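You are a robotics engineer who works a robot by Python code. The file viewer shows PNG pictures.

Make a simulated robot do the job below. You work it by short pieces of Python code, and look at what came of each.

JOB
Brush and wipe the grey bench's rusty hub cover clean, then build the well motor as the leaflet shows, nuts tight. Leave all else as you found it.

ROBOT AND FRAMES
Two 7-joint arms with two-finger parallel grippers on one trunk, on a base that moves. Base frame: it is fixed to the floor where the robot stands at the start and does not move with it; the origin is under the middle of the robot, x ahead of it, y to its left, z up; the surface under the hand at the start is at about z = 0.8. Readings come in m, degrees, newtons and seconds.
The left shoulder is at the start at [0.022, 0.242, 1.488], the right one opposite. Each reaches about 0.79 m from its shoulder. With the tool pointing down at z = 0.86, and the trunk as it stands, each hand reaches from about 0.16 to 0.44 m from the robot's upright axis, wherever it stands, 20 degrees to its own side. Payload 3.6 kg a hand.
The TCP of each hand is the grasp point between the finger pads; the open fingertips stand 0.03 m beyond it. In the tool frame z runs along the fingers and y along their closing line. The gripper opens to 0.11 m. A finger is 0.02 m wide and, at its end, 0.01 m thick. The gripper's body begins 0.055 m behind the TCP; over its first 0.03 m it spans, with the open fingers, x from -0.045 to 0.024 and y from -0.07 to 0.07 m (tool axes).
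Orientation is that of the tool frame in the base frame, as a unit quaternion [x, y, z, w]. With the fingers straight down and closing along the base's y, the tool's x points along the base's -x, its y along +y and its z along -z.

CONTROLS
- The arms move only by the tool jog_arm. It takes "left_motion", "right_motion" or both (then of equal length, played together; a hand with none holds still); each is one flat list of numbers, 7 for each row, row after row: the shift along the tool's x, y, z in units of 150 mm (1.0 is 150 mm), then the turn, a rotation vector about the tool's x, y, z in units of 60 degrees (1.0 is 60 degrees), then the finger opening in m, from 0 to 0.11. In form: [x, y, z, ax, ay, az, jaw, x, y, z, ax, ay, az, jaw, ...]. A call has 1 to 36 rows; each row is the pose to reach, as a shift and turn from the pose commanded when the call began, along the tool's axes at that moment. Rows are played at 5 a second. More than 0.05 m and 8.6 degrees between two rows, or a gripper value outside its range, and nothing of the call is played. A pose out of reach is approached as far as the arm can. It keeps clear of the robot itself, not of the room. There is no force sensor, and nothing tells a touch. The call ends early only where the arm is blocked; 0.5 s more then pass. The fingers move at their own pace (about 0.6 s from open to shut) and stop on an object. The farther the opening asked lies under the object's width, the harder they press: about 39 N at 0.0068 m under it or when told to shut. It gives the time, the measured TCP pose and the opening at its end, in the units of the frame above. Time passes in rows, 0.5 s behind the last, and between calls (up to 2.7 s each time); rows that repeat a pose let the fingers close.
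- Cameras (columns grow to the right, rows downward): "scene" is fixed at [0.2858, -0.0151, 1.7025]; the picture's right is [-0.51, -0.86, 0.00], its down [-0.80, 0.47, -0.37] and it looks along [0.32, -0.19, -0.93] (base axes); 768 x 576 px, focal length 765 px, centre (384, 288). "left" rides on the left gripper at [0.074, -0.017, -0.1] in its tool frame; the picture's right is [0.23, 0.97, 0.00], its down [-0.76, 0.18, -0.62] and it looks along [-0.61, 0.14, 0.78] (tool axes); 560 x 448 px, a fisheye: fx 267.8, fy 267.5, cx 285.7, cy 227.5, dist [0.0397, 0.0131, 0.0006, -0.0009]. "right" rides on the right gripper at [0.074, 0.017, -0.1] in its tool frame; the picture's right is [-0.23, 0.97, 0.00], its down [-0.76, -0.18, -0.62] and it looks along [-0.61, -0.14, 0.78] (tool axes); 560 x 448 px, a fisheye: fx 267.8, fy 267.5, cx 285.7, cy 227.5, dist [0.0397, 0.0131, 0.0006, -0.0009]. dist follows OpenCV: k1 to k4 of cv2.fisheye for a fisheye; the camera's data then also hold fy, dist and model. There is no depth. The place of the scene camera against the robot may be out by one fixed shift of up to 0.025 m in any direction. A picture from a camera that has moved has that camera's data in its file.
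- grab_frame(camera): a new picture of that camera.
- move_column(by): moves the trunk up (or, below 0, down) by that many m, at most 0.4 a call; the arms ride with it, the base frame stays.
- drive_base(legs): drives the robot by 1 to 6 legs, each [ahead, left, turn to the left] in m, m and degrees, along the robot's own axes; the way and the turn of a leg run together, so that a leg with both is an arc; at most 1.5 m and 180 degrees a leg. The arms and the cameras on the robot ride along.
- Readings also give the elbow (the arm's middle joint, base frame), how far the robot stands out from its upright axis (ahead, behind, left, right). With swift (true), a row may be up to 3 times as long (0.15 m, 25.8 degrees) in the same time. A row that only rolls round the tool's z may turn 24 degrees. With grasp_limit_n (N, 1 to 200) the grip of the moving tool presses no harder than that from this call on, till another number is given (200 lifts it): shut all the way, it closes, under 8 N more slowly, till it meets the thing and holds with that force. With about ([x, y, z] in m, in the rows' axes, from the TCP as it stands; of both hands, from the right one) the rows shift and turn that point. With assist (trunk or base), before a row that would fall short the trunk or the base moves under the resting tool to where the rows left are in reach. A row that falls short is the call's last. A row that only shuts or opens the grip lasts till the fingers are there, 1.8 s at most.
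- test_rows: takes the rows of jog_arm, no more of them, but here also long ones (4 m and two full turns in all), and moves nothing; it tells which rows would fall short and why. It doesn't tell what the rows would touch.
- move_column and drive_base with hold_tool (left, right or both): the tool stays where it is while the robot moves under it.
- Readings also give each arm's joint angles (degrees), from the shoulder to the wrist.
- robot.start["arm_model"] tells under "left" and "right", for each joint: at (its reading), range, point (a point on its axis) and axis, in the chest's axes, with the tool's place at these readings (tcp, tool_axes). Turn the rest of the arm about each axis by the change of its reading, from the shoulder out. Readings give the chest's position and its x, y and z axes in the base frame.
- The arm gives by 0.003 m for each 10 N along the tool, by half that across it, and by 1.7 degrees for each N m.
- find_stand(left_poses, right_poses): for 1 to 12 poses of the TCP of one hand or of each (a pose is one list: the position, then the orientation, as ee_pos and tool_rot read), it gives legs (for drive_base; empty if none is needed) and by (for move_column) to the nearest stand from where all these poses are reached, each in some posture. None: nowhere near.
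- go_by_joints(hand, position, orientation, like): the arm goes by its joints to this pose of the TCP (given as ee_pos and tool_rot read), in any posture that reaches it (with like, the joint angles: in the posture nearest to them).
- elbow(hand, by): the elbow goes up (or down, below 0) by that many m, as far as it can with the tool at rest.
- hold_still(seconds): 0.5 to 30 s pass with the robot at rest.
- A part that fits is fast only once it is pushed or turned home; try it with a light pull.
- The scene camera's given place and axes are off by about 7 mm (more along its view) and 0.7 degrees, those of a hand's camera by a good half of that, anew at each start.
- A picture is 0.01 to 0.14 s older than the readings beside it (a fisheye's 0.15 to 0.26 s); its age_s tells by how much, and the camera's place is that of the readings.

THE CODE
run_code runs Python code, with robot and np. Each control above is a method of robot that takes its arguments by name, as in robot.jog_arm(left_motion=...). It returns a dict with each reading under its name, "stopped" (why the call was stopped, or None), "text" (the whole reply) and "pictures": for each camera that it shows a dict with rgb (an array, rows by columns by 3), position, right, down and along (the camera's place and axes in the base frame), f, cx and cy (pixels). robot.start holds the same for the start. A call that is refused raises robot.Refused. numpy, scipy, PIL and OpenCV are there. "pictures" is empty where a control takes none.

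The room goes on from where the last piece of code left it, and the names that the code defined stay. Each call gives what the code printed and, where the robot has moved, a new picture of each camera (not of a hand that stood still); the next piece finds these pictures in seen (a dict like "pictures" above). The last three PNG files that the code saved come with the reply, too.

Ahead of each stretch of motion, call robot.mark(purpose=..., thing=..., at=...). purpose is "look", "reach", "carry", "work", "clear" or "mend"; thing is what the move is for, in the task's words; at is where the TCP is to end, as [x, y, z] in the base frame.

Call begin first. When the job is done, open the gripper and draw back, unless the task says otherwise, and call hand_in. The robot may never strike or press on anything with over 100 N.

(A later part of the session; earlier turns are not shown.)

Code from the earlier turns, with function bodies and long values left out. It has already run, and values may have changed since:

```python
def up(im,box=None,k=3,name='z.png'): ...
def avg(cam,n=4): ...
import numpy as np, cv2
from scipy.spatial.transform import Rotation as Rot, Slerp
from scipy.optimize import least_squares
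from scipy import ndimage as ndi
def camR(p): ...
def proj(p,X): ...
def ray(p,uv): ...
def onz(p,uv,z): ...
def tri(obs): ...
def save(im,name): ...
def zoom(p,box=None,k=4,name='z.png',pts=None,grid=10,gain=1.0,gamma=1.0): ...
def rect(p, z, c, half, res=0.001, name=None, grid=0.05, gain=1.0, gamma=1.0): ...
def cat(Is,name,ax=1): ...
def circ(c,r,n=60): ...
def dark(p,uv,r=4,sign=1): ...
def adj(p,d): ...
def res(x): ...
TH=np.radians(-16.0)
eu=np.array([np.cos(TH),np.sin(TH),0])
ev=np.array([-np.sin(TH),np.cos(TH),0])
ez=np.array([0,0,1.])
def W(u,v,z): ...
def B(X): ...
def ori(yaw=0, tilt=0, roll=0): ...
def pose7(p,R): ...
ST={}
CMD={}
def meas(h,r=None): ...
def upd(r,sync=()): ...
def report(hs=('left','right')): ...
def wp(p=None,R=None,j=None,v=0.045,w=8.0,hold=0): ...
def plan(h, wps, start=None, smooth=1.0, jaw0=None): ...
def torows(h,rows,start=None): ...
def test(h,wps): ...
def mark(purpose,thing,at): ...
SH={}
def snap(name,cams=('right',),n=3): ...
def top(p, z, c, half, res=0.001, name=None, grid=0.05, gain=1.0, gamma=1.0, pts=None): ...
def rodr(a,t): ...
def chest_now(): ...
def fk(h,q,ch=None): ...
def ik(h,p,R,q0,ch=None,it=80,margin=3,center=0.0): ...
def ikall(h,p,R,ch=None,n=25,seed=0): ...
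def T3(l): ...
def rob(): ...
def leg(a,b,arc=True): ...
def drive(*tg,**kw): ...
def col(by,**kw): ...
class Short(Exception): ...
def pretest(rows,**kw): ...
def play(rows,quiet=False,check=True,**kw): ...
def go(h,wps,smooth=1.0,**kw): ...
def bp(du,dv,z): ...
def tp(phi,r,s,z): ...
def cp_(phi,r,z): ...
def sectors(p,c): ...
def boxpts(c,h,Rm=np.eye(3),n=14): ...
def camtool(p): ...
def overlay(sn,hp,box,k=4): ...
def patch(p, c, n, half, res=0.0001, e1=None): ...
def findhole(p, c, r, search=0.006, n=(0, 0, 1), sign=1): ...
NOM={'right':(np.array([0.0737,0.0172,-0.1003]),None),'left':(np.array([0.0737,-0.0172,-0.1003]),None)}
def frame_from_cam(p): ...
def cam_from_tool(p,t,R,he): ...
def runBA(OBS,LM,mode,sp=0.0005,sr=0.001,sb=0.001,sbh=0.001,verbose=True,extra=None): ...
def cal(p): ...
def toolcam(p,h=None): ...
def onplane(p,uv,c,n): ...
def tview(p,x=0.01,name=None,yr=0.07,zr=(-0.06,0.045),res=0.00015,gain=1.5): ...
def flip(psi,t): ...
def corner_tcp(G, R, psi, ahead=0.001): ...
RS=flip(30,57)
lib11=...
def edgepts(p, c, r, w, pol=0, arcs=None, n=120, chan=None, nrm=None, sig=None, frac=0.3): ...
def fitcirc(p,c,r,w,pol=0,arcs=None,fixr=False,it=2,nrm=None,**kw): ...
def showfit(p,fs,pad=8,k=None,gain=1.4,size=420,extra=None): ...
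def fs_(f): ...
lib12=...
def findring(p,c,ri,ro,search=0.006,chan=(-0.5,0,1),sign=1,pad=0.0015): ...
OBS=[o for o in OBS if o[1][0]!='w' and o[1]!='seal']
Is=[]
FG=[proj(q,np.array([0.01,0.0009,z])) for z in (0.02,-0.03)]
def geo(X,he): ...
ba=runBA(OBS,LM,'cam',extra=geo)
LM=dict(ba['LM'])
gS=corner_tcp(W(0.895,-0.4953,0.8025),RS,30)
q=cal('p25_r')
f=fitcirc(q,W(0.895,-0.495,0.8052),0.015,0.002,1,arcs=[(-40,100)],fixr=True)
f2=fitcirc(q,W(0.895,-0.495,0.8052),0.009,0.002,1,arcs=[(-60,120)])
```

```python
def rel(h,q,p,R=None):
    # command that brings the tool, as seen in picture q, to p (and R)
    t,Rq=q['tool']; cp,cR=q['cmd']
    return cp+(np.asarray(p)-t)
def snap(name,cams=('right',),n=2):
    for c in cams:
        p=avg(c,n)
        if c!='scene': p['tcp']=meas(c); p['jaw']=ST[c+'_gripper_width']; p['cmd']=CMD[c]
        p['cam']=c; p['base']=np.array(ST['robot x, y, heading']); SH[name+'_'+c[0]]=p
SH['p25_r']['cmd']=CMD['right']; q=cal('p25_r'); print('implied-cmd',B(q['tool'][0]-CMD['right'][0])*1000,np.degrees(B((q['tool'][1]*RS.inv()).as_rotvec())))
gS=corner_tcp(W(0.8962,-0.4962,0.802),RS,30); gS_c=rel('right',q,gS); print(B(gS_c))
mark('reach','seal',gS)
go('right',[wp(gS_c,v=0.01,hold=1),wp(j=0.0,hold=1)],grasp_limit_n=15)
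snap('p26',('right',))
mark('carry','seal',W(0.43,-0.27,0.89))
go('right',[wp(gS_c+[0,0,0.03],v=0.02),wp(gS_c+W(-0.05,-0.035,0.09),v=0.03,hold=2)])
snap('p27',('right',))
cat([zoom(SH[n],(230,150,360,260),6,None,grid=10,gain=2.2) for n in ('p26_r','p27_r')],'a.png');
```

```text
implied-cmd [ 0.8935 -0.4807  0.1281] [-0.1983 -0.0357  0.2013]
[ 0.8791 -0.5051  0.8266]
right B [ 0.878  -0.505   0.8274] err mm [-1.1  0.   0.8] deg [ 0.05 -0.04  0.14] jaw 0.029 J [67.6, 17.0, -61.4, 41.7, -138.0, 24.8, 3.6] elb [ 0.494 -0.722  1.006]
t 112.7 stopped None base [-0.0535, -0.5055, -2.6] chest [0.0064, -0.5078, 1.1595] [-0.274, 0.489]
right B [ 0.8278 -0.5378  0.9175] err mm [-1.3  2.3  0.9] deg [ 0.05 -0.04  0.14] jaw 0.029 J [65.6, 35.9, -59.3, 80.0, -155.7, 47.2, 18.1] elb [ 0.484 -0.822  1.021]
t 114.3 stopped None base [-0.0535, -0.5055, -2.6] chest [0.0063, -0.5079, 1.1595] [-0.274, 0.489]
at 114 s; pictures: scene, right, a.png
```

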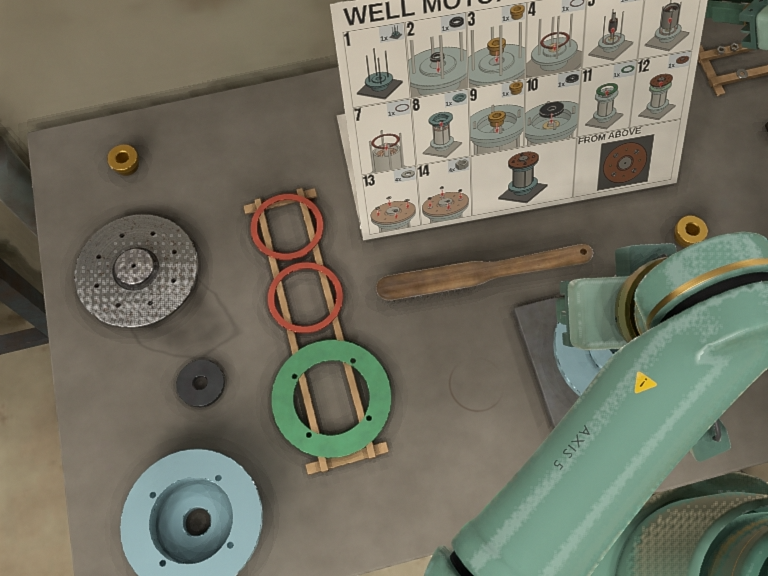

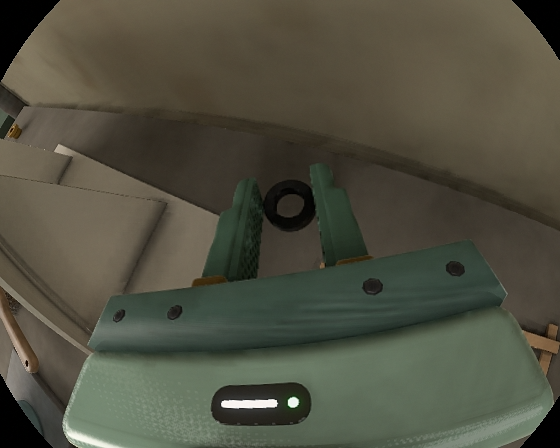

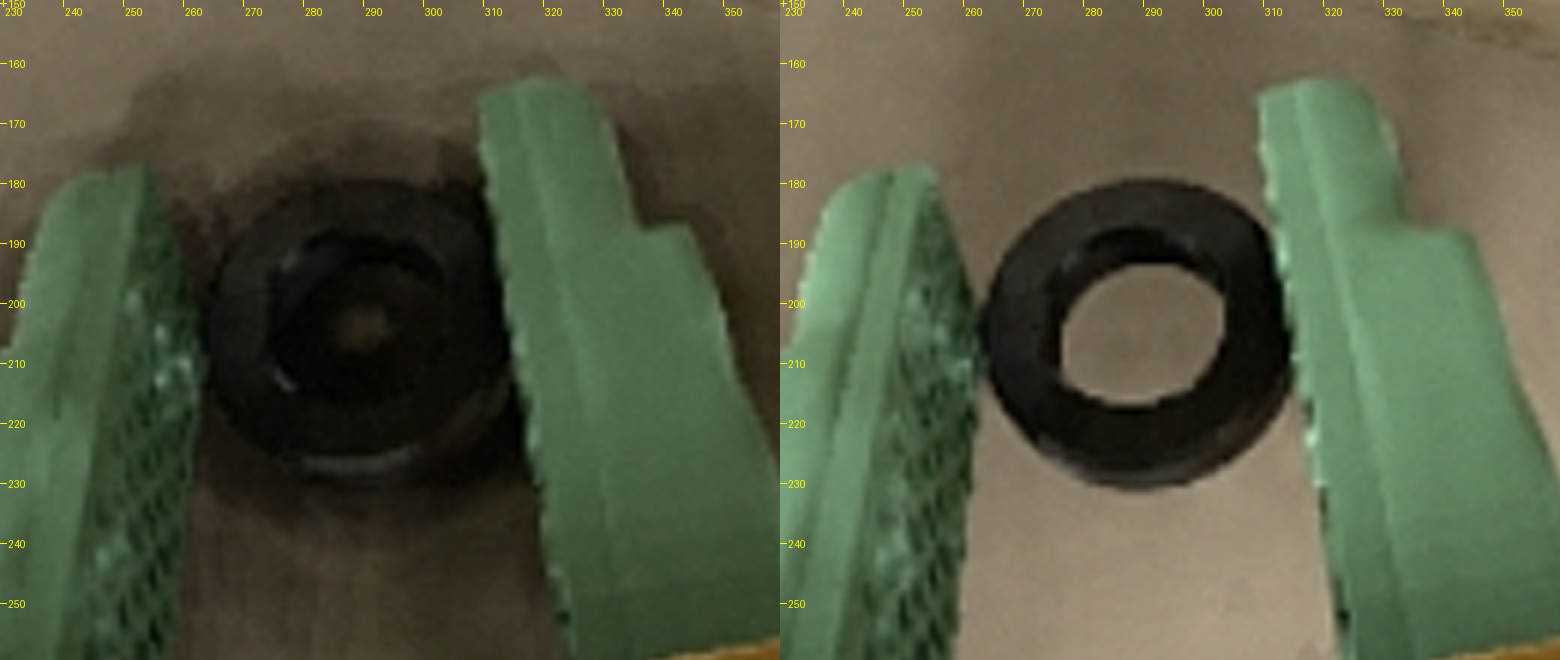

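```python
lib13=r'''
MC=np.array([0.442,-0.270])
OB={'rotor':((0.360,-0.622),0.025,0.985),'stator':((0.419,-0.493),0.046,0.91),'base':(MC,0.08,0.866)}
for i,(a,b) in enumerate(((1,1),(1,-1),(-1,1),(-1,-1))): OB['rod%d'%i]=(MC+0.036*np.array([a,b]),0.003,1.031)
def surf(lo,hi,st=0.005):
    ax=[np.linspace(l,h,max(2,int(np.ceil((h-l)/st))+1)) for l,h in zip(lo,hi)]; G=np.stack(np.meshgrid(*ax,indexing='ij'),-1)
    m=np.ones(G.shape[:3],bool); m[1:-1,1:-1,1:-1]=False; return G[m]
_GB={}
for h in ('left','right'):
    cp_0,cM_0=NOM[h]; cc=cp_0-0.015*cM_0[2]
    _GB[h]={'body':surf([-0.024,-0.064,-0.125],[0.024,0.064,-0.055]),'box':surf([-0.045,-0.022,-0.115],[-0.022,0.022,-0.055]),'cam':np.r_[cc+surf([-.013]*3,[.013]*3,0.004)@cM_0,np.linspace(cc,[0.03,0.01*np.sign(cc[1]),-0.135],15)]}
def grip_pts(h,j):
    f=np.r_[surf([-0.01,0,0],[0.01,0.01,0.03],0.003),surf([-0.01,0,-0.055],[0.01,0.014,0],0.003)]+[0,j/2,0]
    return dict(_GB[h],fing=np.r_[f,f*[1,-1,1]])
def dist_ob(P,skip=()):
    b=B(P); out={}
    for k,(c,r,zt) in OB.items():
        if k in skip: continue
        dr=np.hypot(b[:,0]-c[0],b[:,1]-c[1])-r; dz=b[:,2]-zt
        out[k]=np.where((dr>0)&(dz>0),np.hypot(dr,dz),np.maximum(dr,dz)).min()
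    # leaflet: wedge, front foot u 0.65-0.675, back foot 0.84-0.865, ridge z 1.10
    uf=0.6625+(b[:,1]+0.24)*0.057; hh=(b[:,2]-0.8)/0.305
    d=np.max([(uf+0.095*hh-b[:,0])*0.955,(b[:,0]-(uf+0.19-0.095*hh))*0.955,b[:,2]-1.105,b[:,1]+0.023+(b[:,0]-0.67)*0.057,-0.449-(b[:,0]-0.65)*0.057-b[:,1]],0); out['leaflet']=d.min()
    out['wall']=(0.96-b[:,0]).min()
    out['table']=np.max([b[:,2]-0.8,0.283-b[:,0]],0).min()
    return out
def clear(h,rows,q0=None,ch=None,lim=0.03,skip=(),arm=True,step=1):
    q=np.array(ST[h+'_joint angles'] if q0 is None else q0,float); best={}; emax=0
    for i,(p,R,j) in list(enumerate(rows))[::-1][::step][::-1]:
        parts={k:(p+R.apply(v),0) for k,v in grip_pts(h,j).items()}
        parts['wrist']=(p+R.apply(np.array([[0,0,-0.165],[0,0,-0.19],[0,0,-0.21]])),0.055)
        if arm:
            q,e=ik(h,p,R,q,ch); emax=max(emax,e); P=fk(h,q,ch)[2]
            parts['upper']=(np.linspace(P[1],P[3],10),0.06); parts['fore']=(np.linspace(P[3],P[5],10),0.05)
        for k,(Pp,r) in parts.items():
            for o,d in dist_ob(Pp,skip).items():
                if d-r<best.get((k,o),(9,))[0]: best[(k,o)]=(d-r,i)
    print('rows',len(rows),'ikerr %.4f'%emax,'q',q.round(),'elbow',B(P[3]).round(2) if arm else '',sorted([(round(float(v[0])*1000,1),k[0],k[1],v[1]) for k,v in best.items() if v[0]<lim]))
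    return q
def held(q,X): t,R=q['tool']; return R.inv().apply(np.asarray(X)-t)
'''
open('lib.py','a').write(lib13); exec(lib13)
# seal in the tool frame, from the picture at the grasp
q26=cal('p26_r'); q27=cal('p27_r'); sT=held(q26,W(0.8962,-0.4962,0.8052)); nT=q26['tool'][1].inv().apply(ez); print(sT,nT)
qt=toolcam('p27_r')
def silh(qt,c,n,ro,ri,h):
    # fit top-face centre and height of a ring from its outline; camera side is -e1
    f1=fitcirc(qt,c,ro,0.0015,1,nrm=n,it=1); return f1
uv,Xo,(e1,e2)=edgepts(qt,sT,0.015,0.003,1,nrm=nT); uvi,Xi,_=edgepts(qt,sT,0.008,0.003,-1,nrm=nT)
def cylsd(cam,uv,c,n,r,h):
    # outline distance for a solid cylinder (top centre c, depth h): min over the axis of the radial distance
    d=ray(cam,uv); out=[]
    for s in np.linspace(0,h,7):
        cc=c-s*n; X=cam['position']+d*(((cc-cam['position'])@n)/(d@n))[:,None]; out.append(np.linalg.norm(X-cc,axis=1)-r)
    return np.array(out)
def rs(x):
    c=sT+x[0]*e1+x[1]*e2
    return np.r_[cylsd(qt,uv,c,nT,x[2],x[4]).min(0),cylsd(qt,uvi,c,nT,x[3],x[4]).max(0)]
s=least_squares(rs,[0,0,0.015,0.009,0.006],loss='cauchy',f_scale=0.0002,x_scale=0.001); print(s.x*1000,np.median(np.abs(s.fun))*1000); sT=sT+s.x[0]*e1+s.x[1]*e2; hS=s.x[4]; print(sT)
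RP=flip(90,57); pS=W(*MC,0.866+hS)-RP.apply(sT); print(B(pS))
pth=[wp(W(0.66,-0.52,0.97),flip(60,57)),wp(W(0.50,-0.43,0.975),flip(85,57)),wp(pS+W(0,-0.10,0.045),RP,hold=1)]
rows=plan('right',pth+[wp(pS+W(0,-0.06,0.012),v=0.02),wp(pS+[0,0,0.008],v=0.02),wp(pS)]); print(pretest({'right':rows})); clear('right',rows);
```

```text
[-0.0063  0.0007  0.028 ] [ 0.8379 -0.0024 -0.5459]
[-2.8614  2.0926 15.1179  8.6257 -0.    ] 0.5236848331809201
[-0.0082  0.0002  0.0251]
[ 0.4418 -0.2866  0.8865]
(True, 'every row is in reach')
rows 18 ikerr 0.0002 q [  59.   19.  -79.  111. -152.   51.   -0.] elbow [ 0.46 -0.73  0.96] [(-4.2, 'fing', 'base', 17), (2.1, 'box', 'stator', 13), (10.7, 'body', 'rod1', 17), (10.7, 'body', 'rod3', 17), (12.1, 'cam', 'rod1', 17), (14.6, 'box', 'base', 17), (16.2, 'wrist', 'stator', 17), (16.5, 'fore', 'rotor', 13), (18.8, 'fing', 'rod3', 16), (19.2, 'fing', 'rod1', 16), (20.8, 'fore', 'stator', 17), (22.2, 'body', 'stator', 13)]
at 114 s; pictures: scene
```

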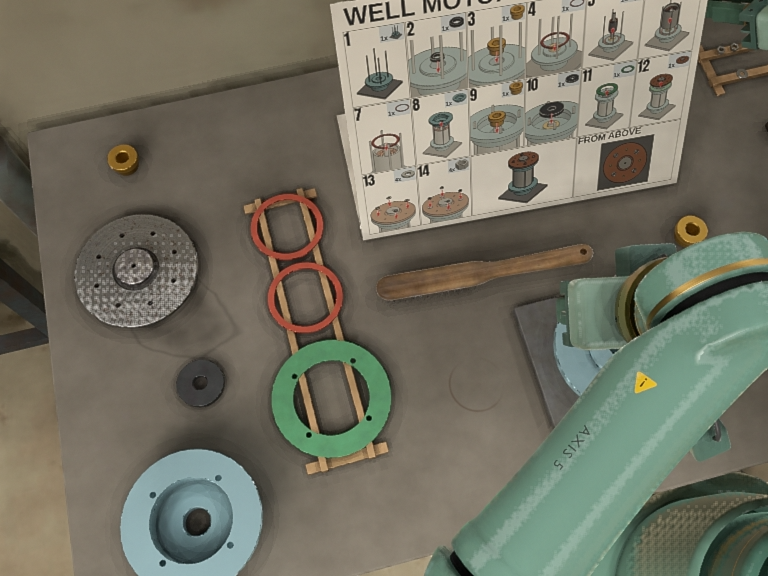

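```python
sT=held(q26,W(0.8962,-0.4962,0.8052)); e1=np.array([0,1.,0]); e1-=nT*(e1@nT); e1/=np.linalg.norm(e1); e2=np.cross(nT,e1)
def radial_edges(p,c,r0,r1,angs,chan,pol,sig=2.5):
    im=p['rgb'].astype(np.float32)@np.asarray(chan,np.float32); a=np.radians(angs); rr=np.arange(r0,r1,0.15); D=np.stack([np.cos(a),np.sin(a)],1)
    P=(np.asarray(c)+rr[None,:,None]*D[:,None]).astype(np.float32); o=cv2.remap(im,P[...,0],P[...,1],cv2.INTER_CUBIC)
    g=ndi.gaussian_filter1d(o,sig,axis=1,order=1)*pol; return np.asarray(c)+rr[g.argmax(1)][:,None]*D
uvo=radial_edges(qt,(289,205),21,30,np.r_[np.arange(25,165,5),np.arange(190,315,5)],(1,0,0),1); uvi=radial_edges(qt,(289.5,205),8,18,np.arange(0,360,8),(1,0,0),-1)
def rs(x):
    c=sT+x[0]*e1+x[1]*e2
    return np.r_[cylsd(qt,uvo,c,nT,x[2],x[4]).min(0),cylsd(qt,uvi,c,nT,x[3],x[4]).max(0)]
s=least_squares(rs,[0,0,0.015,0.009,0.006],loss='cauchy',f_scale=0.0002,x_scale=0.001); print(s.x*1000,np.median(np.abs(s.fun))*1000); sT=sT+s.x[0]*e1+s.x[1]*e2; hS=s.x[4]; print(sT)
zoom(qt,(250,165,330,245),8,'a.png',pts=[uvo,uvi,proj(qt,sT)],gain=2)
def chest_at(z,base=None):
    # chest pose for a chest height z, from the heights seen so far
    x,y,hd=ST['robot x, y, heading'] if base is None else (*W(base[0],base[1],0)[:2],base[2]+np.degrees(TH))
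    zz=[0.9,1.0,1.159,1.216,1.4865,1.65]; f=np.interp(z,zz,[0.19,0.13,0.064,0.046,0.005,0.005]); b=np.interp(z,zz,[32,21,10.06,7.05,0.41,0.4])
    Rz=Rot.from_euler('z',np.radians(hd)); return np.array([x,y,z])+Rz.apply([f,0.001,0]),(Rz*Rot.from_euler('y',np.radians(b))).as_matrix()
pS=W(*MC,0.866+hS)-RP.apply(sT); ch=chest_at(1.28); st=(CMD['right'][0]+[0,0,0.12],CMD['right'][1])
pth=[wp(W(0.66,-0.50,1.02),flip(60,57)),wp(W(0.48,-0.40,0.99),flip(88,57)),wp(pS+W(0,-0.07,0.045),RP,hold=1)]
rows=plan('right',pth+[wp(pS+W(0,-0.05,0.015),v=0.02),wp(pS+[0,0,0.008],v=0.02),wp(pS)],start=st); clear('right',[(*st,0.029)]+rows,ch=ch);
```

```text
[-0.5441 -3.6234 15.1301  8.6755  6.3129] 0.08302132394734288
[-0.0083  0.0001  0.025 ]
rows 19 ikerr 0.0001 q [  47.   16.  -84.   91. -141.   30.  -11.] elbow [ 0.41 -0.73  1.05] [(2.1, 'fing', 'base', 18), (10.6, 'body', 'rod1', 18), (10.6, 'body', 'rod3', 18), (10.7, 'fore', 'rotor', 18), (12.0, 'cam', 'rod1', 18), (17.0, 'box', 'stator', 14), (18.9, 'fing', 'rod3', 17), (19.1, 'fing', 'rod1', 17), (20.3, 'box', 'base', 18), (22.2, 'wrist', 'stator', 18), (24.0, 'fing', 'leaflet', 4)]
at 114 s; pictures: a.png
```

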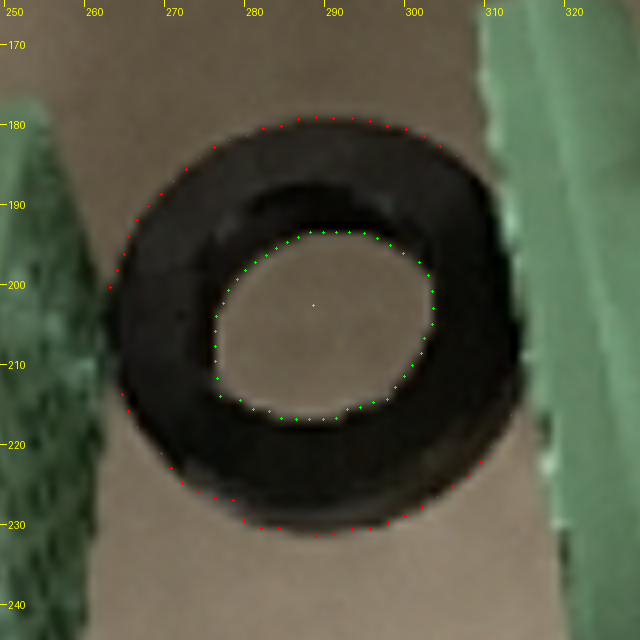

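```python
OB['rotor']=((0.360,-0.622),0.024,0.94); OB['shaft']=((0.360,-0.622),0.009,0.985)
def wj(rows,j): return [(p,R,j) for p,R,_ in rows]
mark('carry','seal',pS)
col(0.13)
pth=[wp(W(0.66,-0.52,1.03),flip(60,57)),wp(W(0.48,-0.41,0.99),flip(88,57)),wp(pS+W(0,-0.075,0.045),RP,v=0.03,hold=2)]
rows=plan('right',pth); q=clear('right',wj(rows,0.03),lim=0.05)
```

```text
left B [ 0.4204 -0.1719  1.2487] err mm [0. 0. 0.] deg [0. 0. 0.] jaw 0.0554 J [109.0, 63.4, -78.2, 125.1, 133.5, -110.1, 74.1] elb [0.168 0.04  1.34 ]
right B [ 0.8301 -0.54    1.0471] err mm [0. 0. 0.] deg [0. 0. 0.] jaw 0.029 J [59.7, 27.4, -50.9, 66.3, -151.2, 45.9, 3.8] elb [ 0.455 -0.788  1.143]
t 116.5 stopped None base [-0.0535, -0.5055, -2.6] chest [-0.0299, -0.5057, 1.2904] [-0.404, 0.359]
[[0.9965, -0.0431, -0.0718], [0.0432, 0.9991, -0.0001], [0.0718, -0.003, 0.9974]] [0.751, 0.324, 0.575, 0.443]
rows 14 ikerr 0.0000 q [  39.   28.  -72.  105. -137.   40.  -24.] elbow [ 0.38 -0.8   1.06] [(24.1, 'fing', 'rod3', 13), (24.2, 'fing', 'rod1', 13), (25.0, 'box', 'stator', 12), (32.5, 'fore', 'shaft', 12), (34.6, 'fing', 'leaflet', 3), (46.0, 'body', 'stator', 12), (47.1, 'fing', 'base', 12), (48.4, 'body', 'leaflet', 0)]
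at 116 s; pictures: scene, right, left
```

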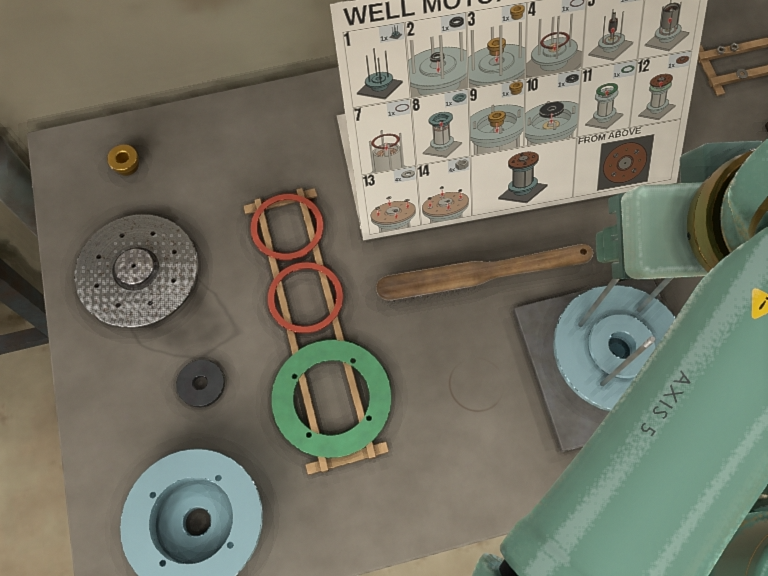

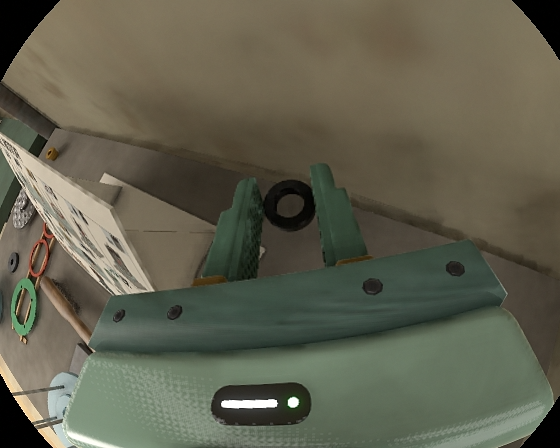

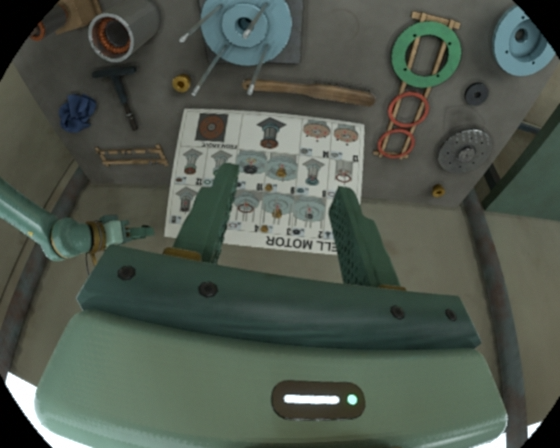

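```python
play({'right':rows})
snap('p28',('right','left'))
q=cal('p28_r')
cat([zoom(q,(150,20,430,280),3,None,grid=20,gain=1.3),top(q,0.866,MC,0.06,0.00016,grid=0.01,gain=1.3)],'a.png');
```

```text
right B [ 0.4409 -0.3592  0.9359] err mm [-1.   2.3 -1.9] deg [-0.21 -0.24 -0.49] jaw 0.029 J [39.3, 27.7, -72.0, 105.3, -138.7, 40.1, -22.4] elb [ 0.382 -0.803  1.059]
t 119.4 stopped None base [-0.0535, -0.5055, -2.6] chest [-0.0311, -0.5069, 1.29] [-0.404, 0.359]
at 119 s; pictures: scene, right, a.png
```

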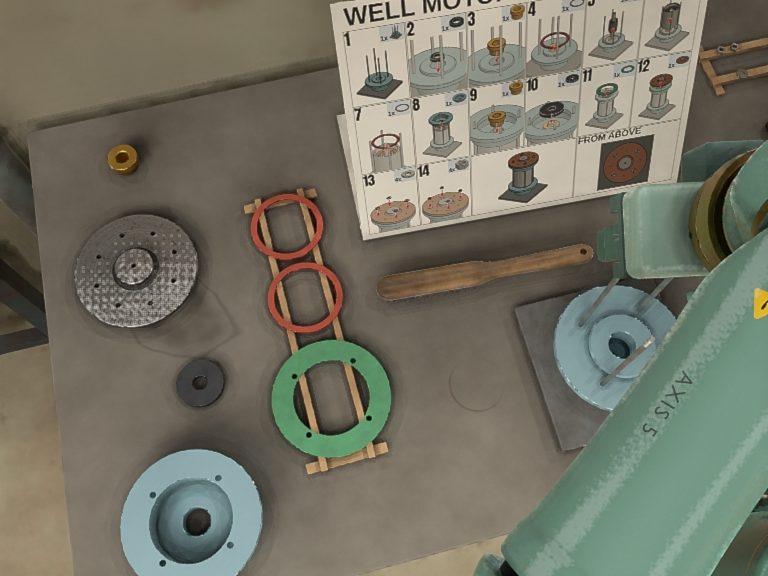

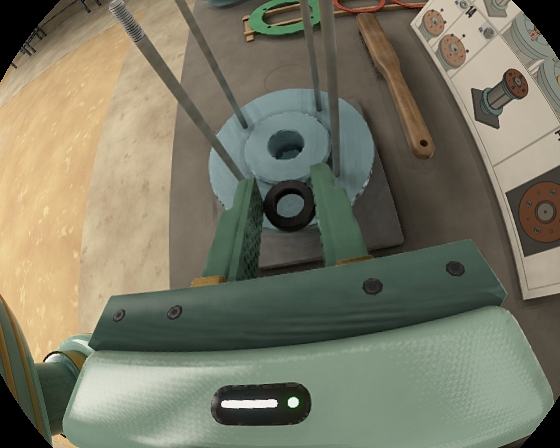

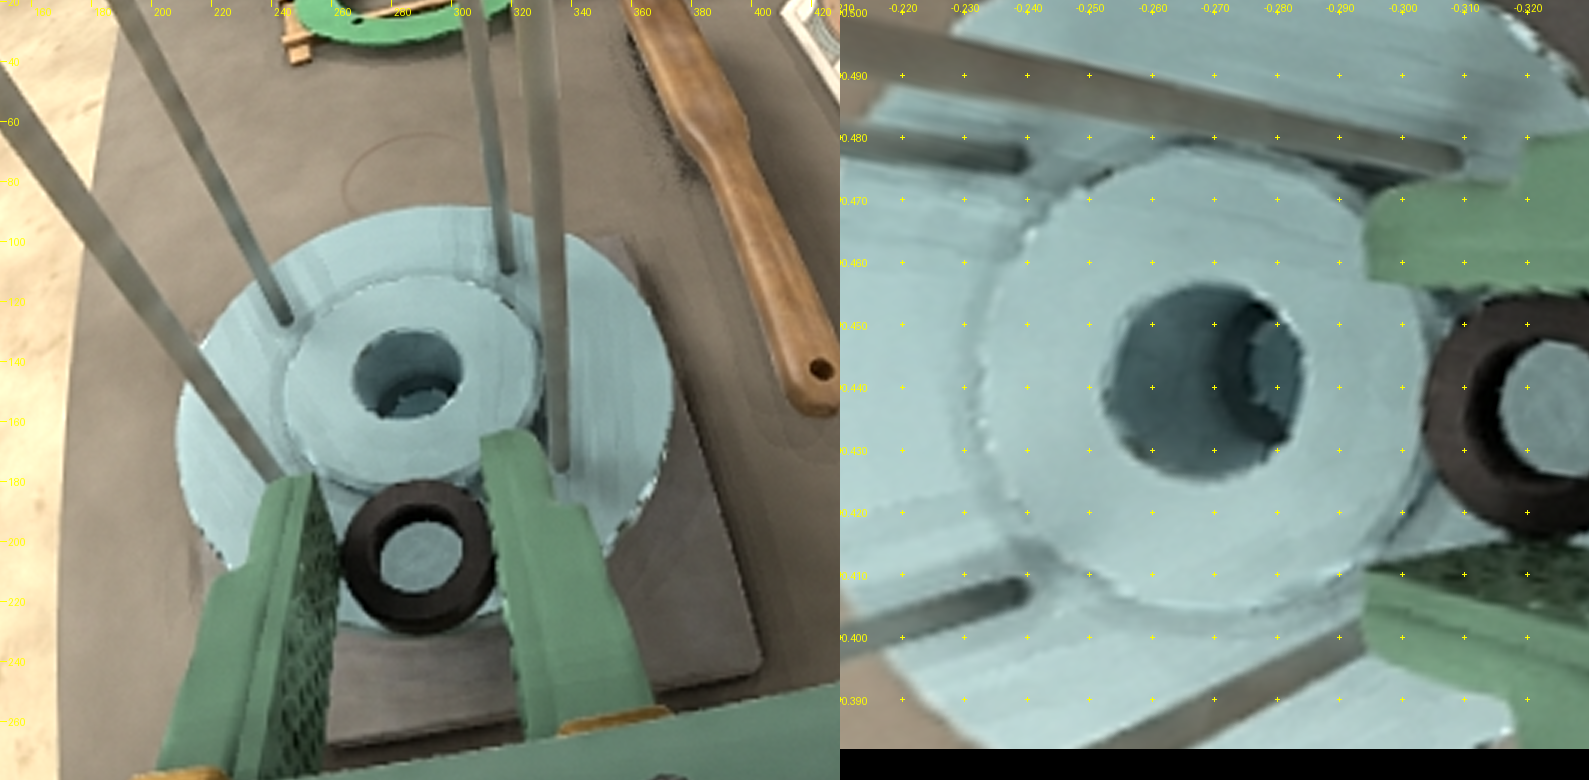

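```python
Is=[];ob=[]
for nm,c,arcs in (('p28_r',(0.441,-0.268),None),('p0_r',(0.442,-0.270),None),('p1_s',(0.442,-0.272),[(-150,150)]),('p13_l',(0.443,-0.270),None),('p18_r',(0.442,-0.271),None)):
    q=cal(nm); f=fitcirc(q,W(*c,0.867),0.0157,0.003,1,arcs=arcs); print(nm,fs_(f)); Is.append(showfit(q,[f],size=300)); ob.append((q,f['cuv']))
cat(Is,'a.png'); print(T3(ob[:3]),T3(ob[:2]),T3(ob))
# rods: centre line of each rod as seen in a picture
def rodline(q,c,z0,z1,n=25,w=0.007,r=0.0026):
    out=[]
    for z in np.linspace(z0,z1,n):
        X=W(c[0],c[1],z); d=X-q['position']; s=np.cross(ez,d); s/=np.linalg.norm(s); t=np.arange(-w-r,w+r,0.0001)
        uv=proj(q,X+t[:,None]*s).astype(np.float32)
        if uv.min()<1 or uv[:,0].max()>q['rgb'].shape[1]-2 or uv[:,1].max()>q['rgb'].shape[0]-2: continue
        o=cv2.remap(q['rgb'].astype(np.float32),uv[None,:,0],uv[None,:,1],cv2.INTER_CUBIC)[0]; g=np.linalg.norm(ndi.gaussian_filter1d(o,3,axis=0,order=1),axis=1)
        best=max(((np.sqrt(g[:-k]*g[k:]).max(),k,np.sqrt(g[:-k]*g[k:]).argmax()) for k in range(44,62)))
        out.append((z,t[best[2]]+best[1]*0.00005,best[1]*0.1,best[0]))
    return np.array(out),s
q=cal('p28_r')
for a,b in ((1,1),(1,-1),(-1,1),(-1,-1)):
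    o,s=rodline(q,MC+0.036*np.array([a,b]),0.88,1.0,9); print(a,b,B(s).round(2),(o[:,1]*1000).round(1),o[:,2])
```

```text
p28_r c [ 440.99 -269.01  867.  ] r 15.74 n 93/119 rms 0.33
p0_r c [ 441.88 -269.92  867.  ] r 15.35 n 101/102 rms 0.23
p1_s c [ 442.31 -270.18  867.  ] r 15.31 n 75/85 rms 0.25
p13_l c [ 443.45 -271.32  867.  ] r 15.67 n 91/99 rms 0.44
p18_r c [ 442.41 -270.02  867.  ] r 15.69 n 108/108 rms 0.47
(array([ 0.4416, -0.2696,  0.8677]), [[0.7, -0.1], [-0.3, 0.1], [-0.1, 0.5]]) (array([ 0.4413, -0.2693,  0.8675]), [[0.3, -0.2], [-0.1, -0.2]]) (array([ 0.4421, -0.27  ,  0.8676]), [[1.3, 0.3], [-0.3, 0.4], [0.1, 0.0], [0.8, -0.9], [-0.3, 0.2]])
1 1 [-0.99  0.12  0.  ] [-4.9  1.   0.9  1.   1.2  1.8] [6.1 4.9 5.1 4.4 5.2 5.2]
1 -1 [-0.98  0.21  0.  ] [6.3 2.4 1.1 1.5 1.4 1.5 5.9 5.9 1.4] [4.4 6.1 4.9 5.2 4.9 4.9 4.4 4.5 5.6]
-1 1 [-0.96 -0.28  0.  ] [-0.3 -0.1 -0.3 -0.1 -0.1 -0.1  0.  -0. ] [5.3 4.8 5.3 5.5 5.4 5.4 5.3 5.4]
-1 -1 [-0.89 -0.45  0.  ] [-3.7 -0.6 -0.6 -0.5 -0.7 -0.4 -0.5 -0.4 -0.4] [5.1 5.1 5.3 5.3 5.1 5.2 5.3 5.2 5.3]
at 119 s; pictures: a.png
```

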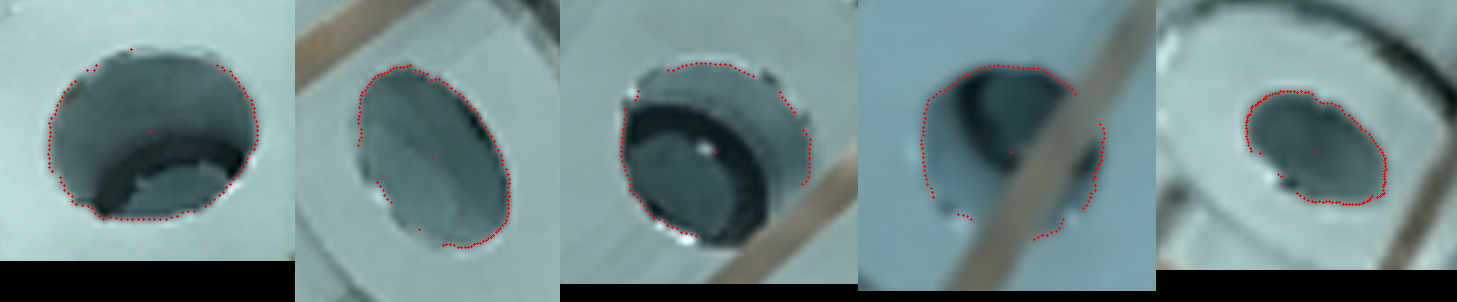

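```python
ZB=0.8676; q=cal('p28_r'); f=fitcirc(q,W(0.441,-0.269,ZB),0.0157,0.002,1); print(fs_(f))
fo=fitcirc(q,f['c'],0.0365,0.002,0,arcs=[(-10,200)]); print(fs_(fo))
Rq=q['tool'][1]; print('seal normal',B(Rq.apply(nT)))
dR_=Rot.align_vectors([ez],[Rq.apply(nT)])[0]; RP2=dR_*CMD['right'][1]; Ract=dR_*Rq
tgt=f['c']+[0,0,hS]-Ract.apply(sT); pSc=rel('right',q,tgt); print(B(pSc))
rows=plan('right',[wp(pSc+W(0,-0.04,0.018),RP2,v=0.02),wp(pSc+[0,0,0.008],v=0.015,hold=2)]); clear('right',wj(rows,0.03),lim=0.02)
play({'right':rows}); snap('p29',('right',))
q=cal('p29_r'); sb=q['tool'][0]+q['tool'][1].apply(sT-hS*nT); print('seal bottom',B(sb))
f=fitcirc(q,W(0.4415,-0.2696,ZB),0.0157,0.002,1,arcs=[(-140,-40)],fixr=True); fo=fitcirc(q,W(0.4415,-0.2696,ZB),0.0365,0.002,0,arcs=[(30,150),(-125,-55)]); print(fs_(f),fs_(fo))
showfit(q,[f,fo],size=900,pad=25).save('a.png')
```

```text
c [ 441.19 -269.06  867.6 ] r 15.93 n 97/109 rms 0.30
c [ 441.58 -270.34  867.6 ] r 36.85 n 50/60 rms 0.30
seal normal [-0.0055  0.0026  1.    ]
[ 0.4419 -0.2865  0.8982]
rows 7 ikerr 0.0001 q [  41.   14.  -74.   88. -136.   36.  -26.] elbow [ 0.38 -0.73  1.05] [(3.8, 'fing', 'rod3', 4), (4.0, 'fing', 'rod1', 5), (9.7, 'fore', 'shaft', 5), (10.7, 'body', 'rod1', 5), (10.8, 'body', 'rod3', 6), (12.2, 'cam', 'rod1', 5), (15.4, 'fing', 'base', 6)]
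right B [ 0.4417 -0.2854  0.9049] err mm [-0.2  1.1 -1.3] deg [ 0.11 -0.27 -0.19] jaw 0.029 J [40.0, 13.5, -73.9, 88.1, -137.7, 36.1, -25.4] elb [ 0.38  -0.726  1.043]
t 121.1 stopped None base [-0.0535, -0.5055, -2.6] chest [-0.0311, -0.5069, 1.29] [-0.404, 0.359]
seal bottom [ 0.4418 -0.27    0.8761]
c [ 443.09 -270.25  867.6 ] r 15.70 n 27/30 rms 0.16 c [ 442.83 -269.76  867.6 ] r 36.34 n 37/48 rms 0.19
at 121 s; pictures: scene, right, a.png
```

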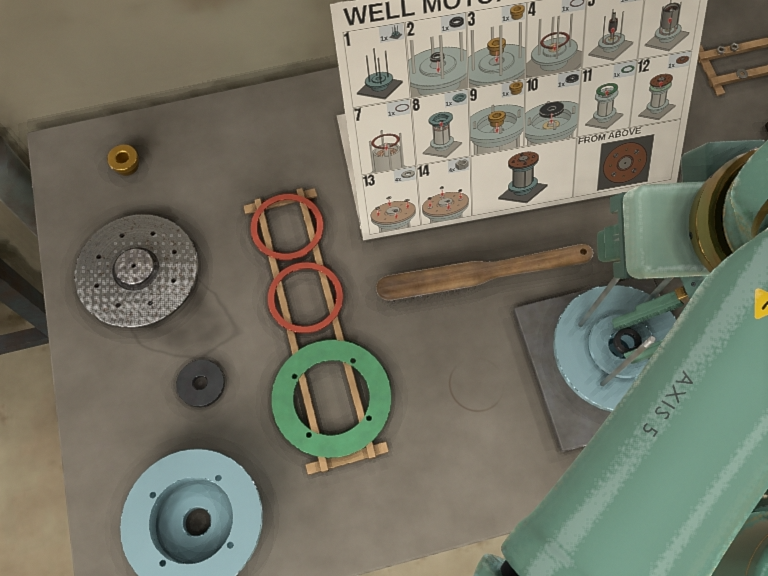

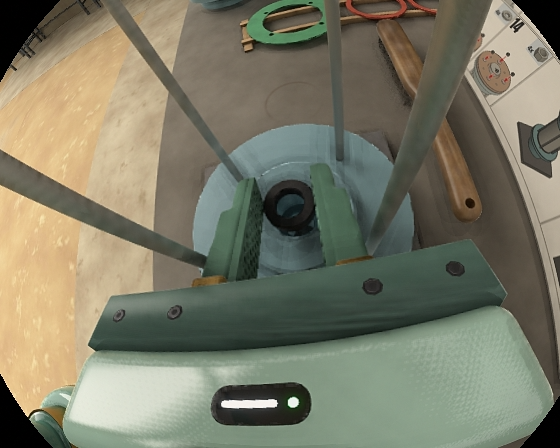

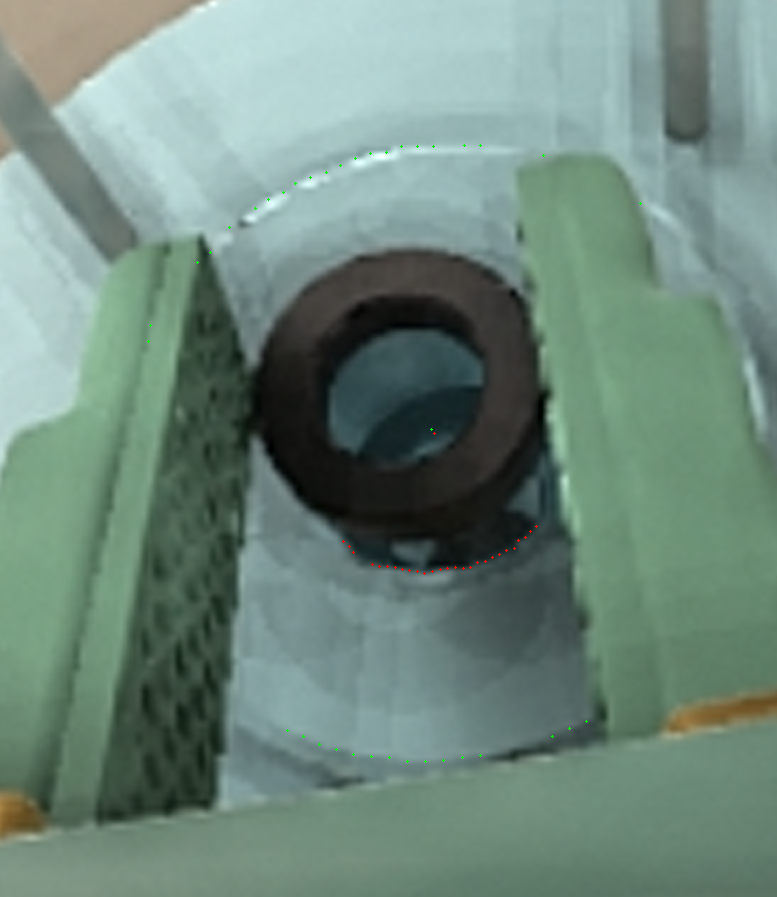

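```python
d=W(0.4429,-0.2700,ZB-0.002)-sb; p0_=CMD['right'][0]
go('right',[wp(p0_+[d[0],d[1],-0.004],v=0.006),wp(p0_+d,v=0.004,hold=2)])
snap('p30',('right',))
q=cal('p30_r'); sb=q['tool'][0]+q['tool'][1].apply(sT-hS*nT); print('seal bottom',B(sb))
fo=fitcirc(q,W(0.4425,-0.2698,ZB),0.0365,0.002,0,arcs=[(50,125),(-120,-60)]); print(fs_(fo))
zoom(q,(235,150,345,270),8,'a.png',gain=1.5,pts=[proj(q,circ(fo['c'],0.0157,30)),uvo]);
```

```text
right B [ 0.4427 -0.2848  0.8928] err mm [-0.3  1.6 -2.9] deg [ 0.13 -0.42 -0.26] jaw 0.029 J [39.8, 13.2, -74.4, 85.9, -135.5, 34.2, -27.3] elb [ 0.38  -0.726  1.042]
t 122.2 stopped None base [-0.0535, -0.5055, -2.6] chest [-0.031, -0.5068, 1.29] [-0.404, 0.359]
seal bottom [ 0.4433 -0.2696  0.8659]
c [ 444.53 -270.55  867.6 ] r 37.41 n 25/37 rms 0.19
at 122 s; pictures: scene, right, a.png
```

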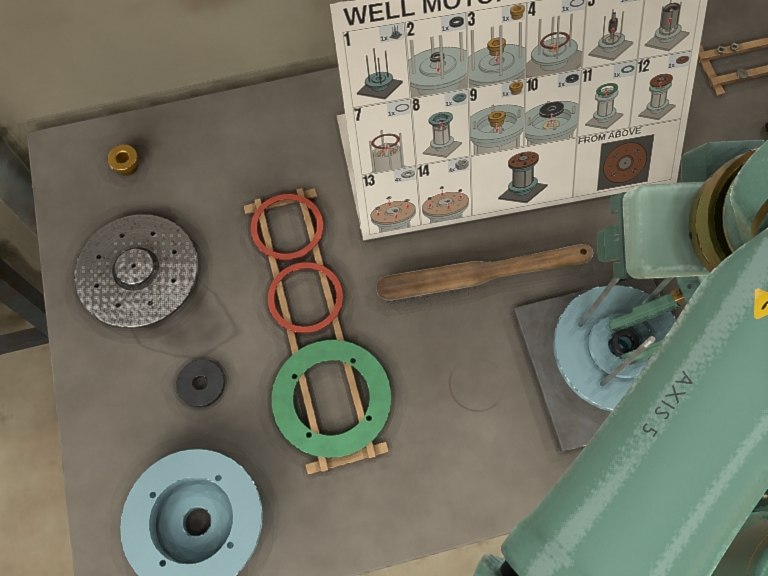

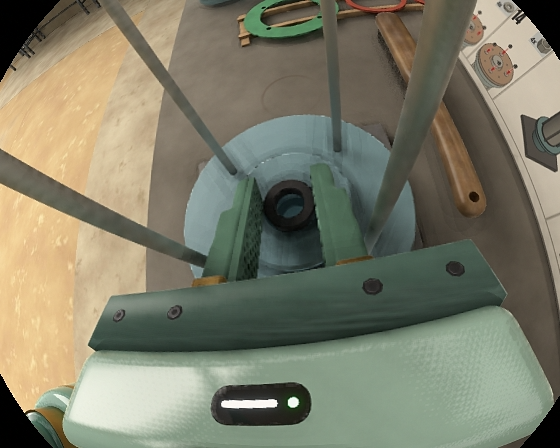

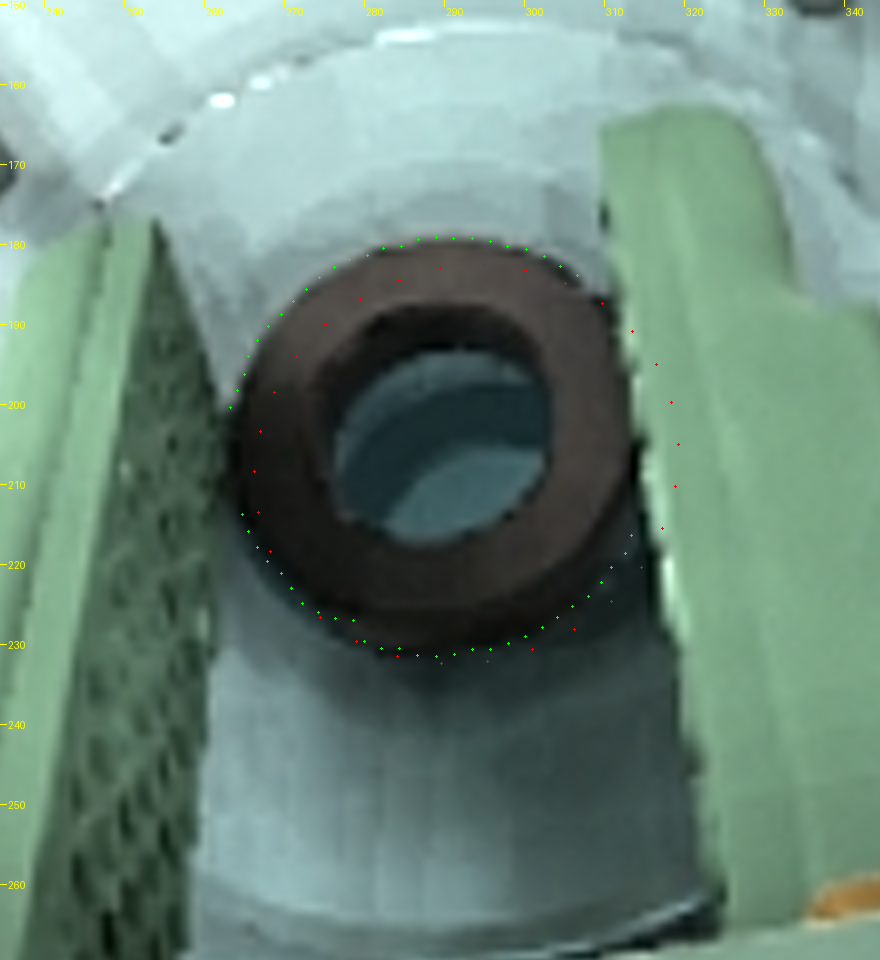

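```python
go('right',[wp(CMD['right'][0]+W(0.0002,0,-0.002),v=0.003,hold=2)])
snap('p31',('right',))
q=cal('p31_r'); sb=q['tool'][0]+q['tool'][1].apply(sT-hS*nT); print('seal bottom',B(sb))
cat([zoom(SH[n],(235,150,345,270),7,None,gain=1.8,gamma=0.8,pts=[uvi,uvo]) for n in ('p30_r','p31_r')],'a.png');
```

```text
right B [ 0.4427 -0.2847  0.8925] err mm [-0.4  1.8 -1.2] deg [ 0.12 -0.35 -0.05] jaw 0.029 J [39.7, 13.1, -74.4, 85.7, -135.3, 34.0, -27.4] elb [ 0.377 -0.723  1.042]
t 122.9 stopped None base [-0.0535, -0.5055, -2.6] chest [-0.0313, -0.5068, 1.29] [-0.404, 0.359]
seal bottom [ 0.4434 -0.2694  0.8656]
at 123 s; pictures: scene, a.png
```

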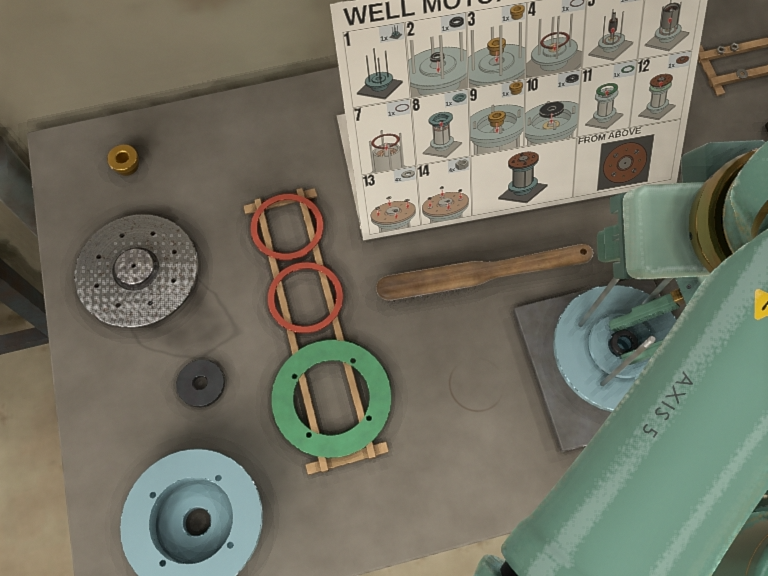

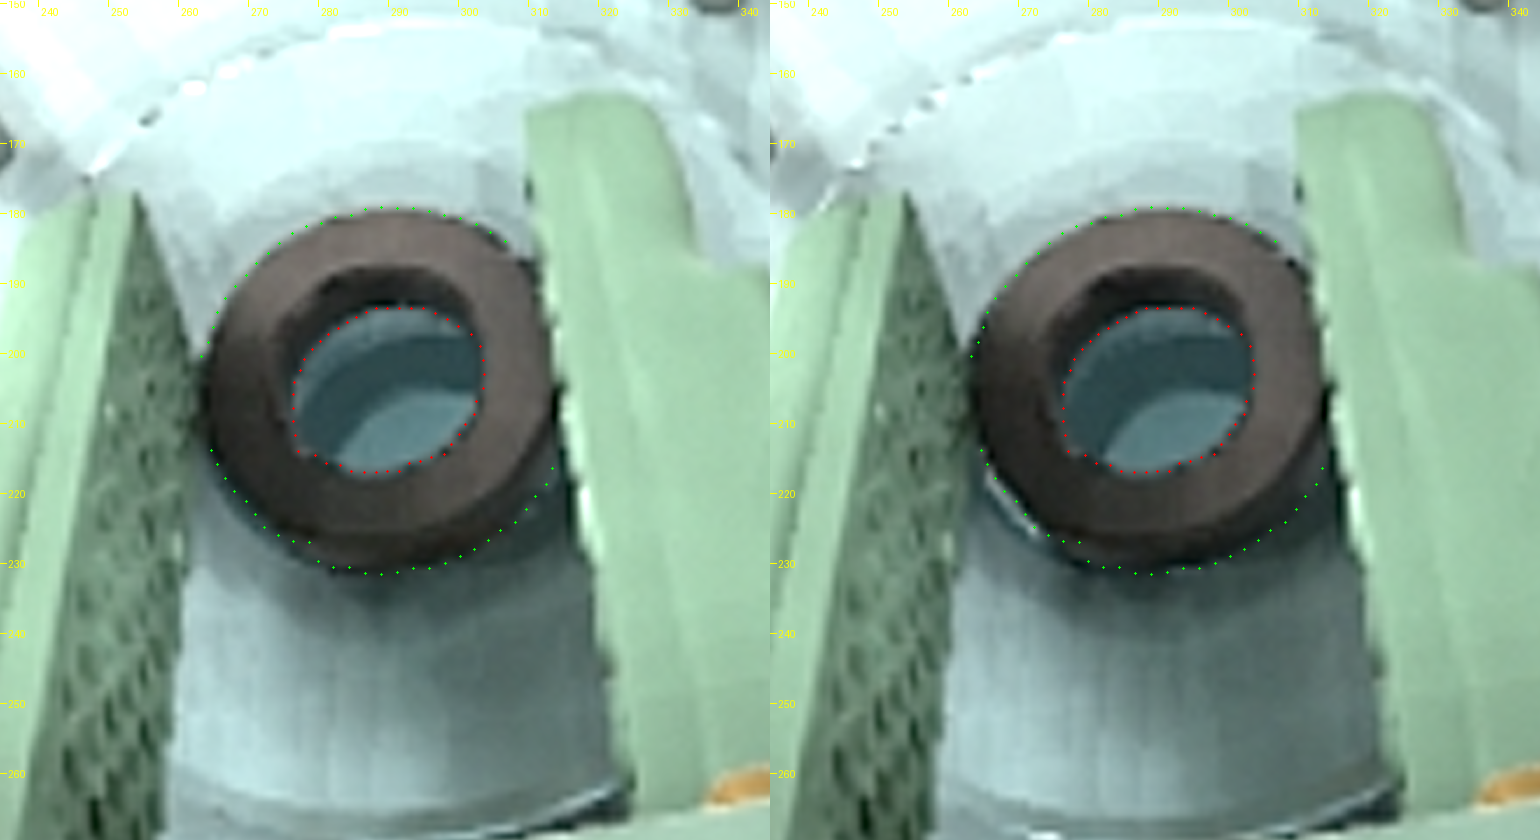

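```python
mark('clear','seal',CMD['right'][0])
go('right',[wp(CMD['right'][0]+[0,0,0.0015],v=0.003,hold=1),wp(j=0.0335,hold=2)])
snap('p32',('right',))
zoom(SH['p32_r'],(235,150,345,270),7,'a.png',gain=1.8,gamma=0.8);
```

```text
right B [ 0.4427 -0.2851  0.8928] err mm [-0.4  1.4 -2.4] deg [-0.08 -0.2  -0.04] jaw 0.0341 J [39.9, 13.1, -74.4, 85.9, -135.5, 34.5, -27.2] elb [ 0.375 -0.725  1.044]
t 123.8 stopped None base [-0.0535, -0.5055, -2.6] chest [-0.031, -0.507, 1.2899] [-0.404, 0.359]
at 124 s; pictures: scene, right, a.png
```

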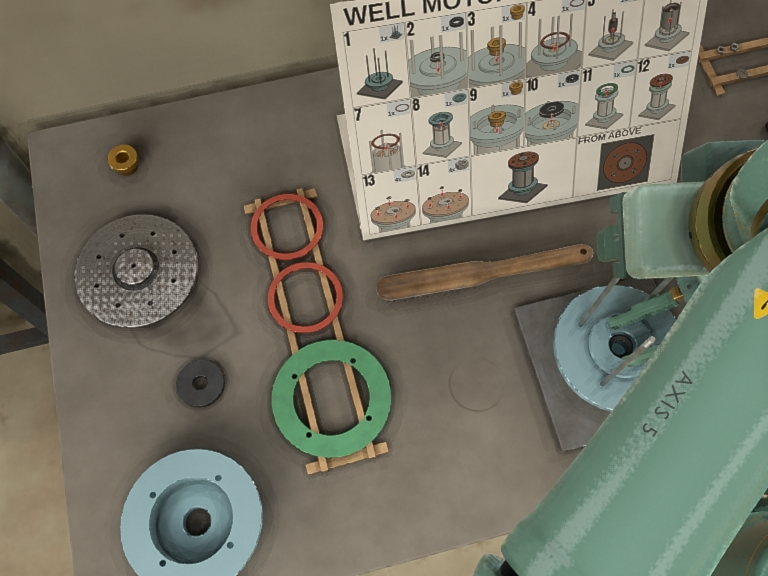

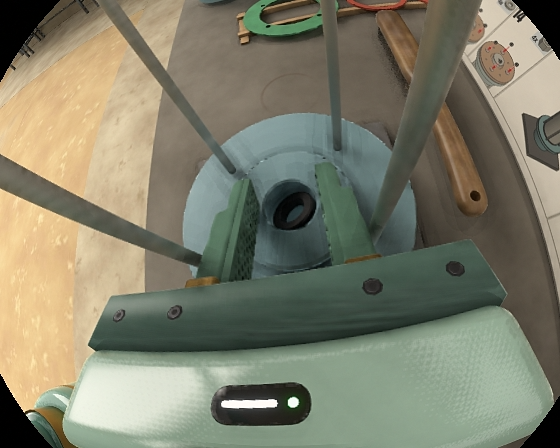

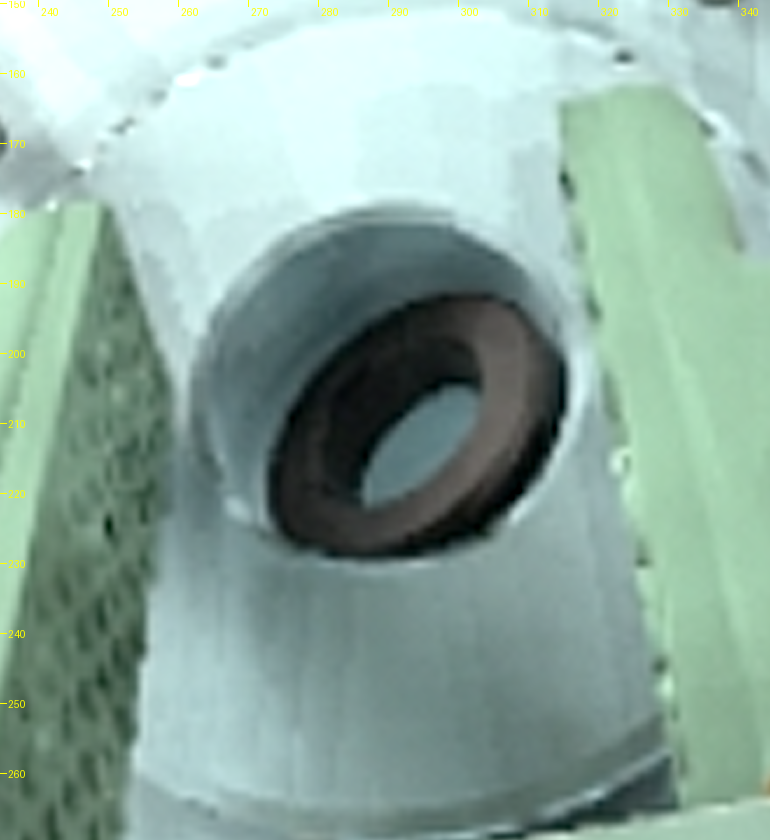

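```python
snap('p33',('right','scene','left'))
cat([zoom(SH['p33_r'],(245,165,335,250),7,None,gain=1.8,gamma=0.8),zoom(SH['p33_s'],(595,320,650,370),11,None,gain=1.8,gamma=0.8),zoom(SH['p33_l'],(225,5,265,45),14,None,gain=1.8,gamma=0.8)],'a.png');
```

```text
at 124 s; pictures: a.png
```

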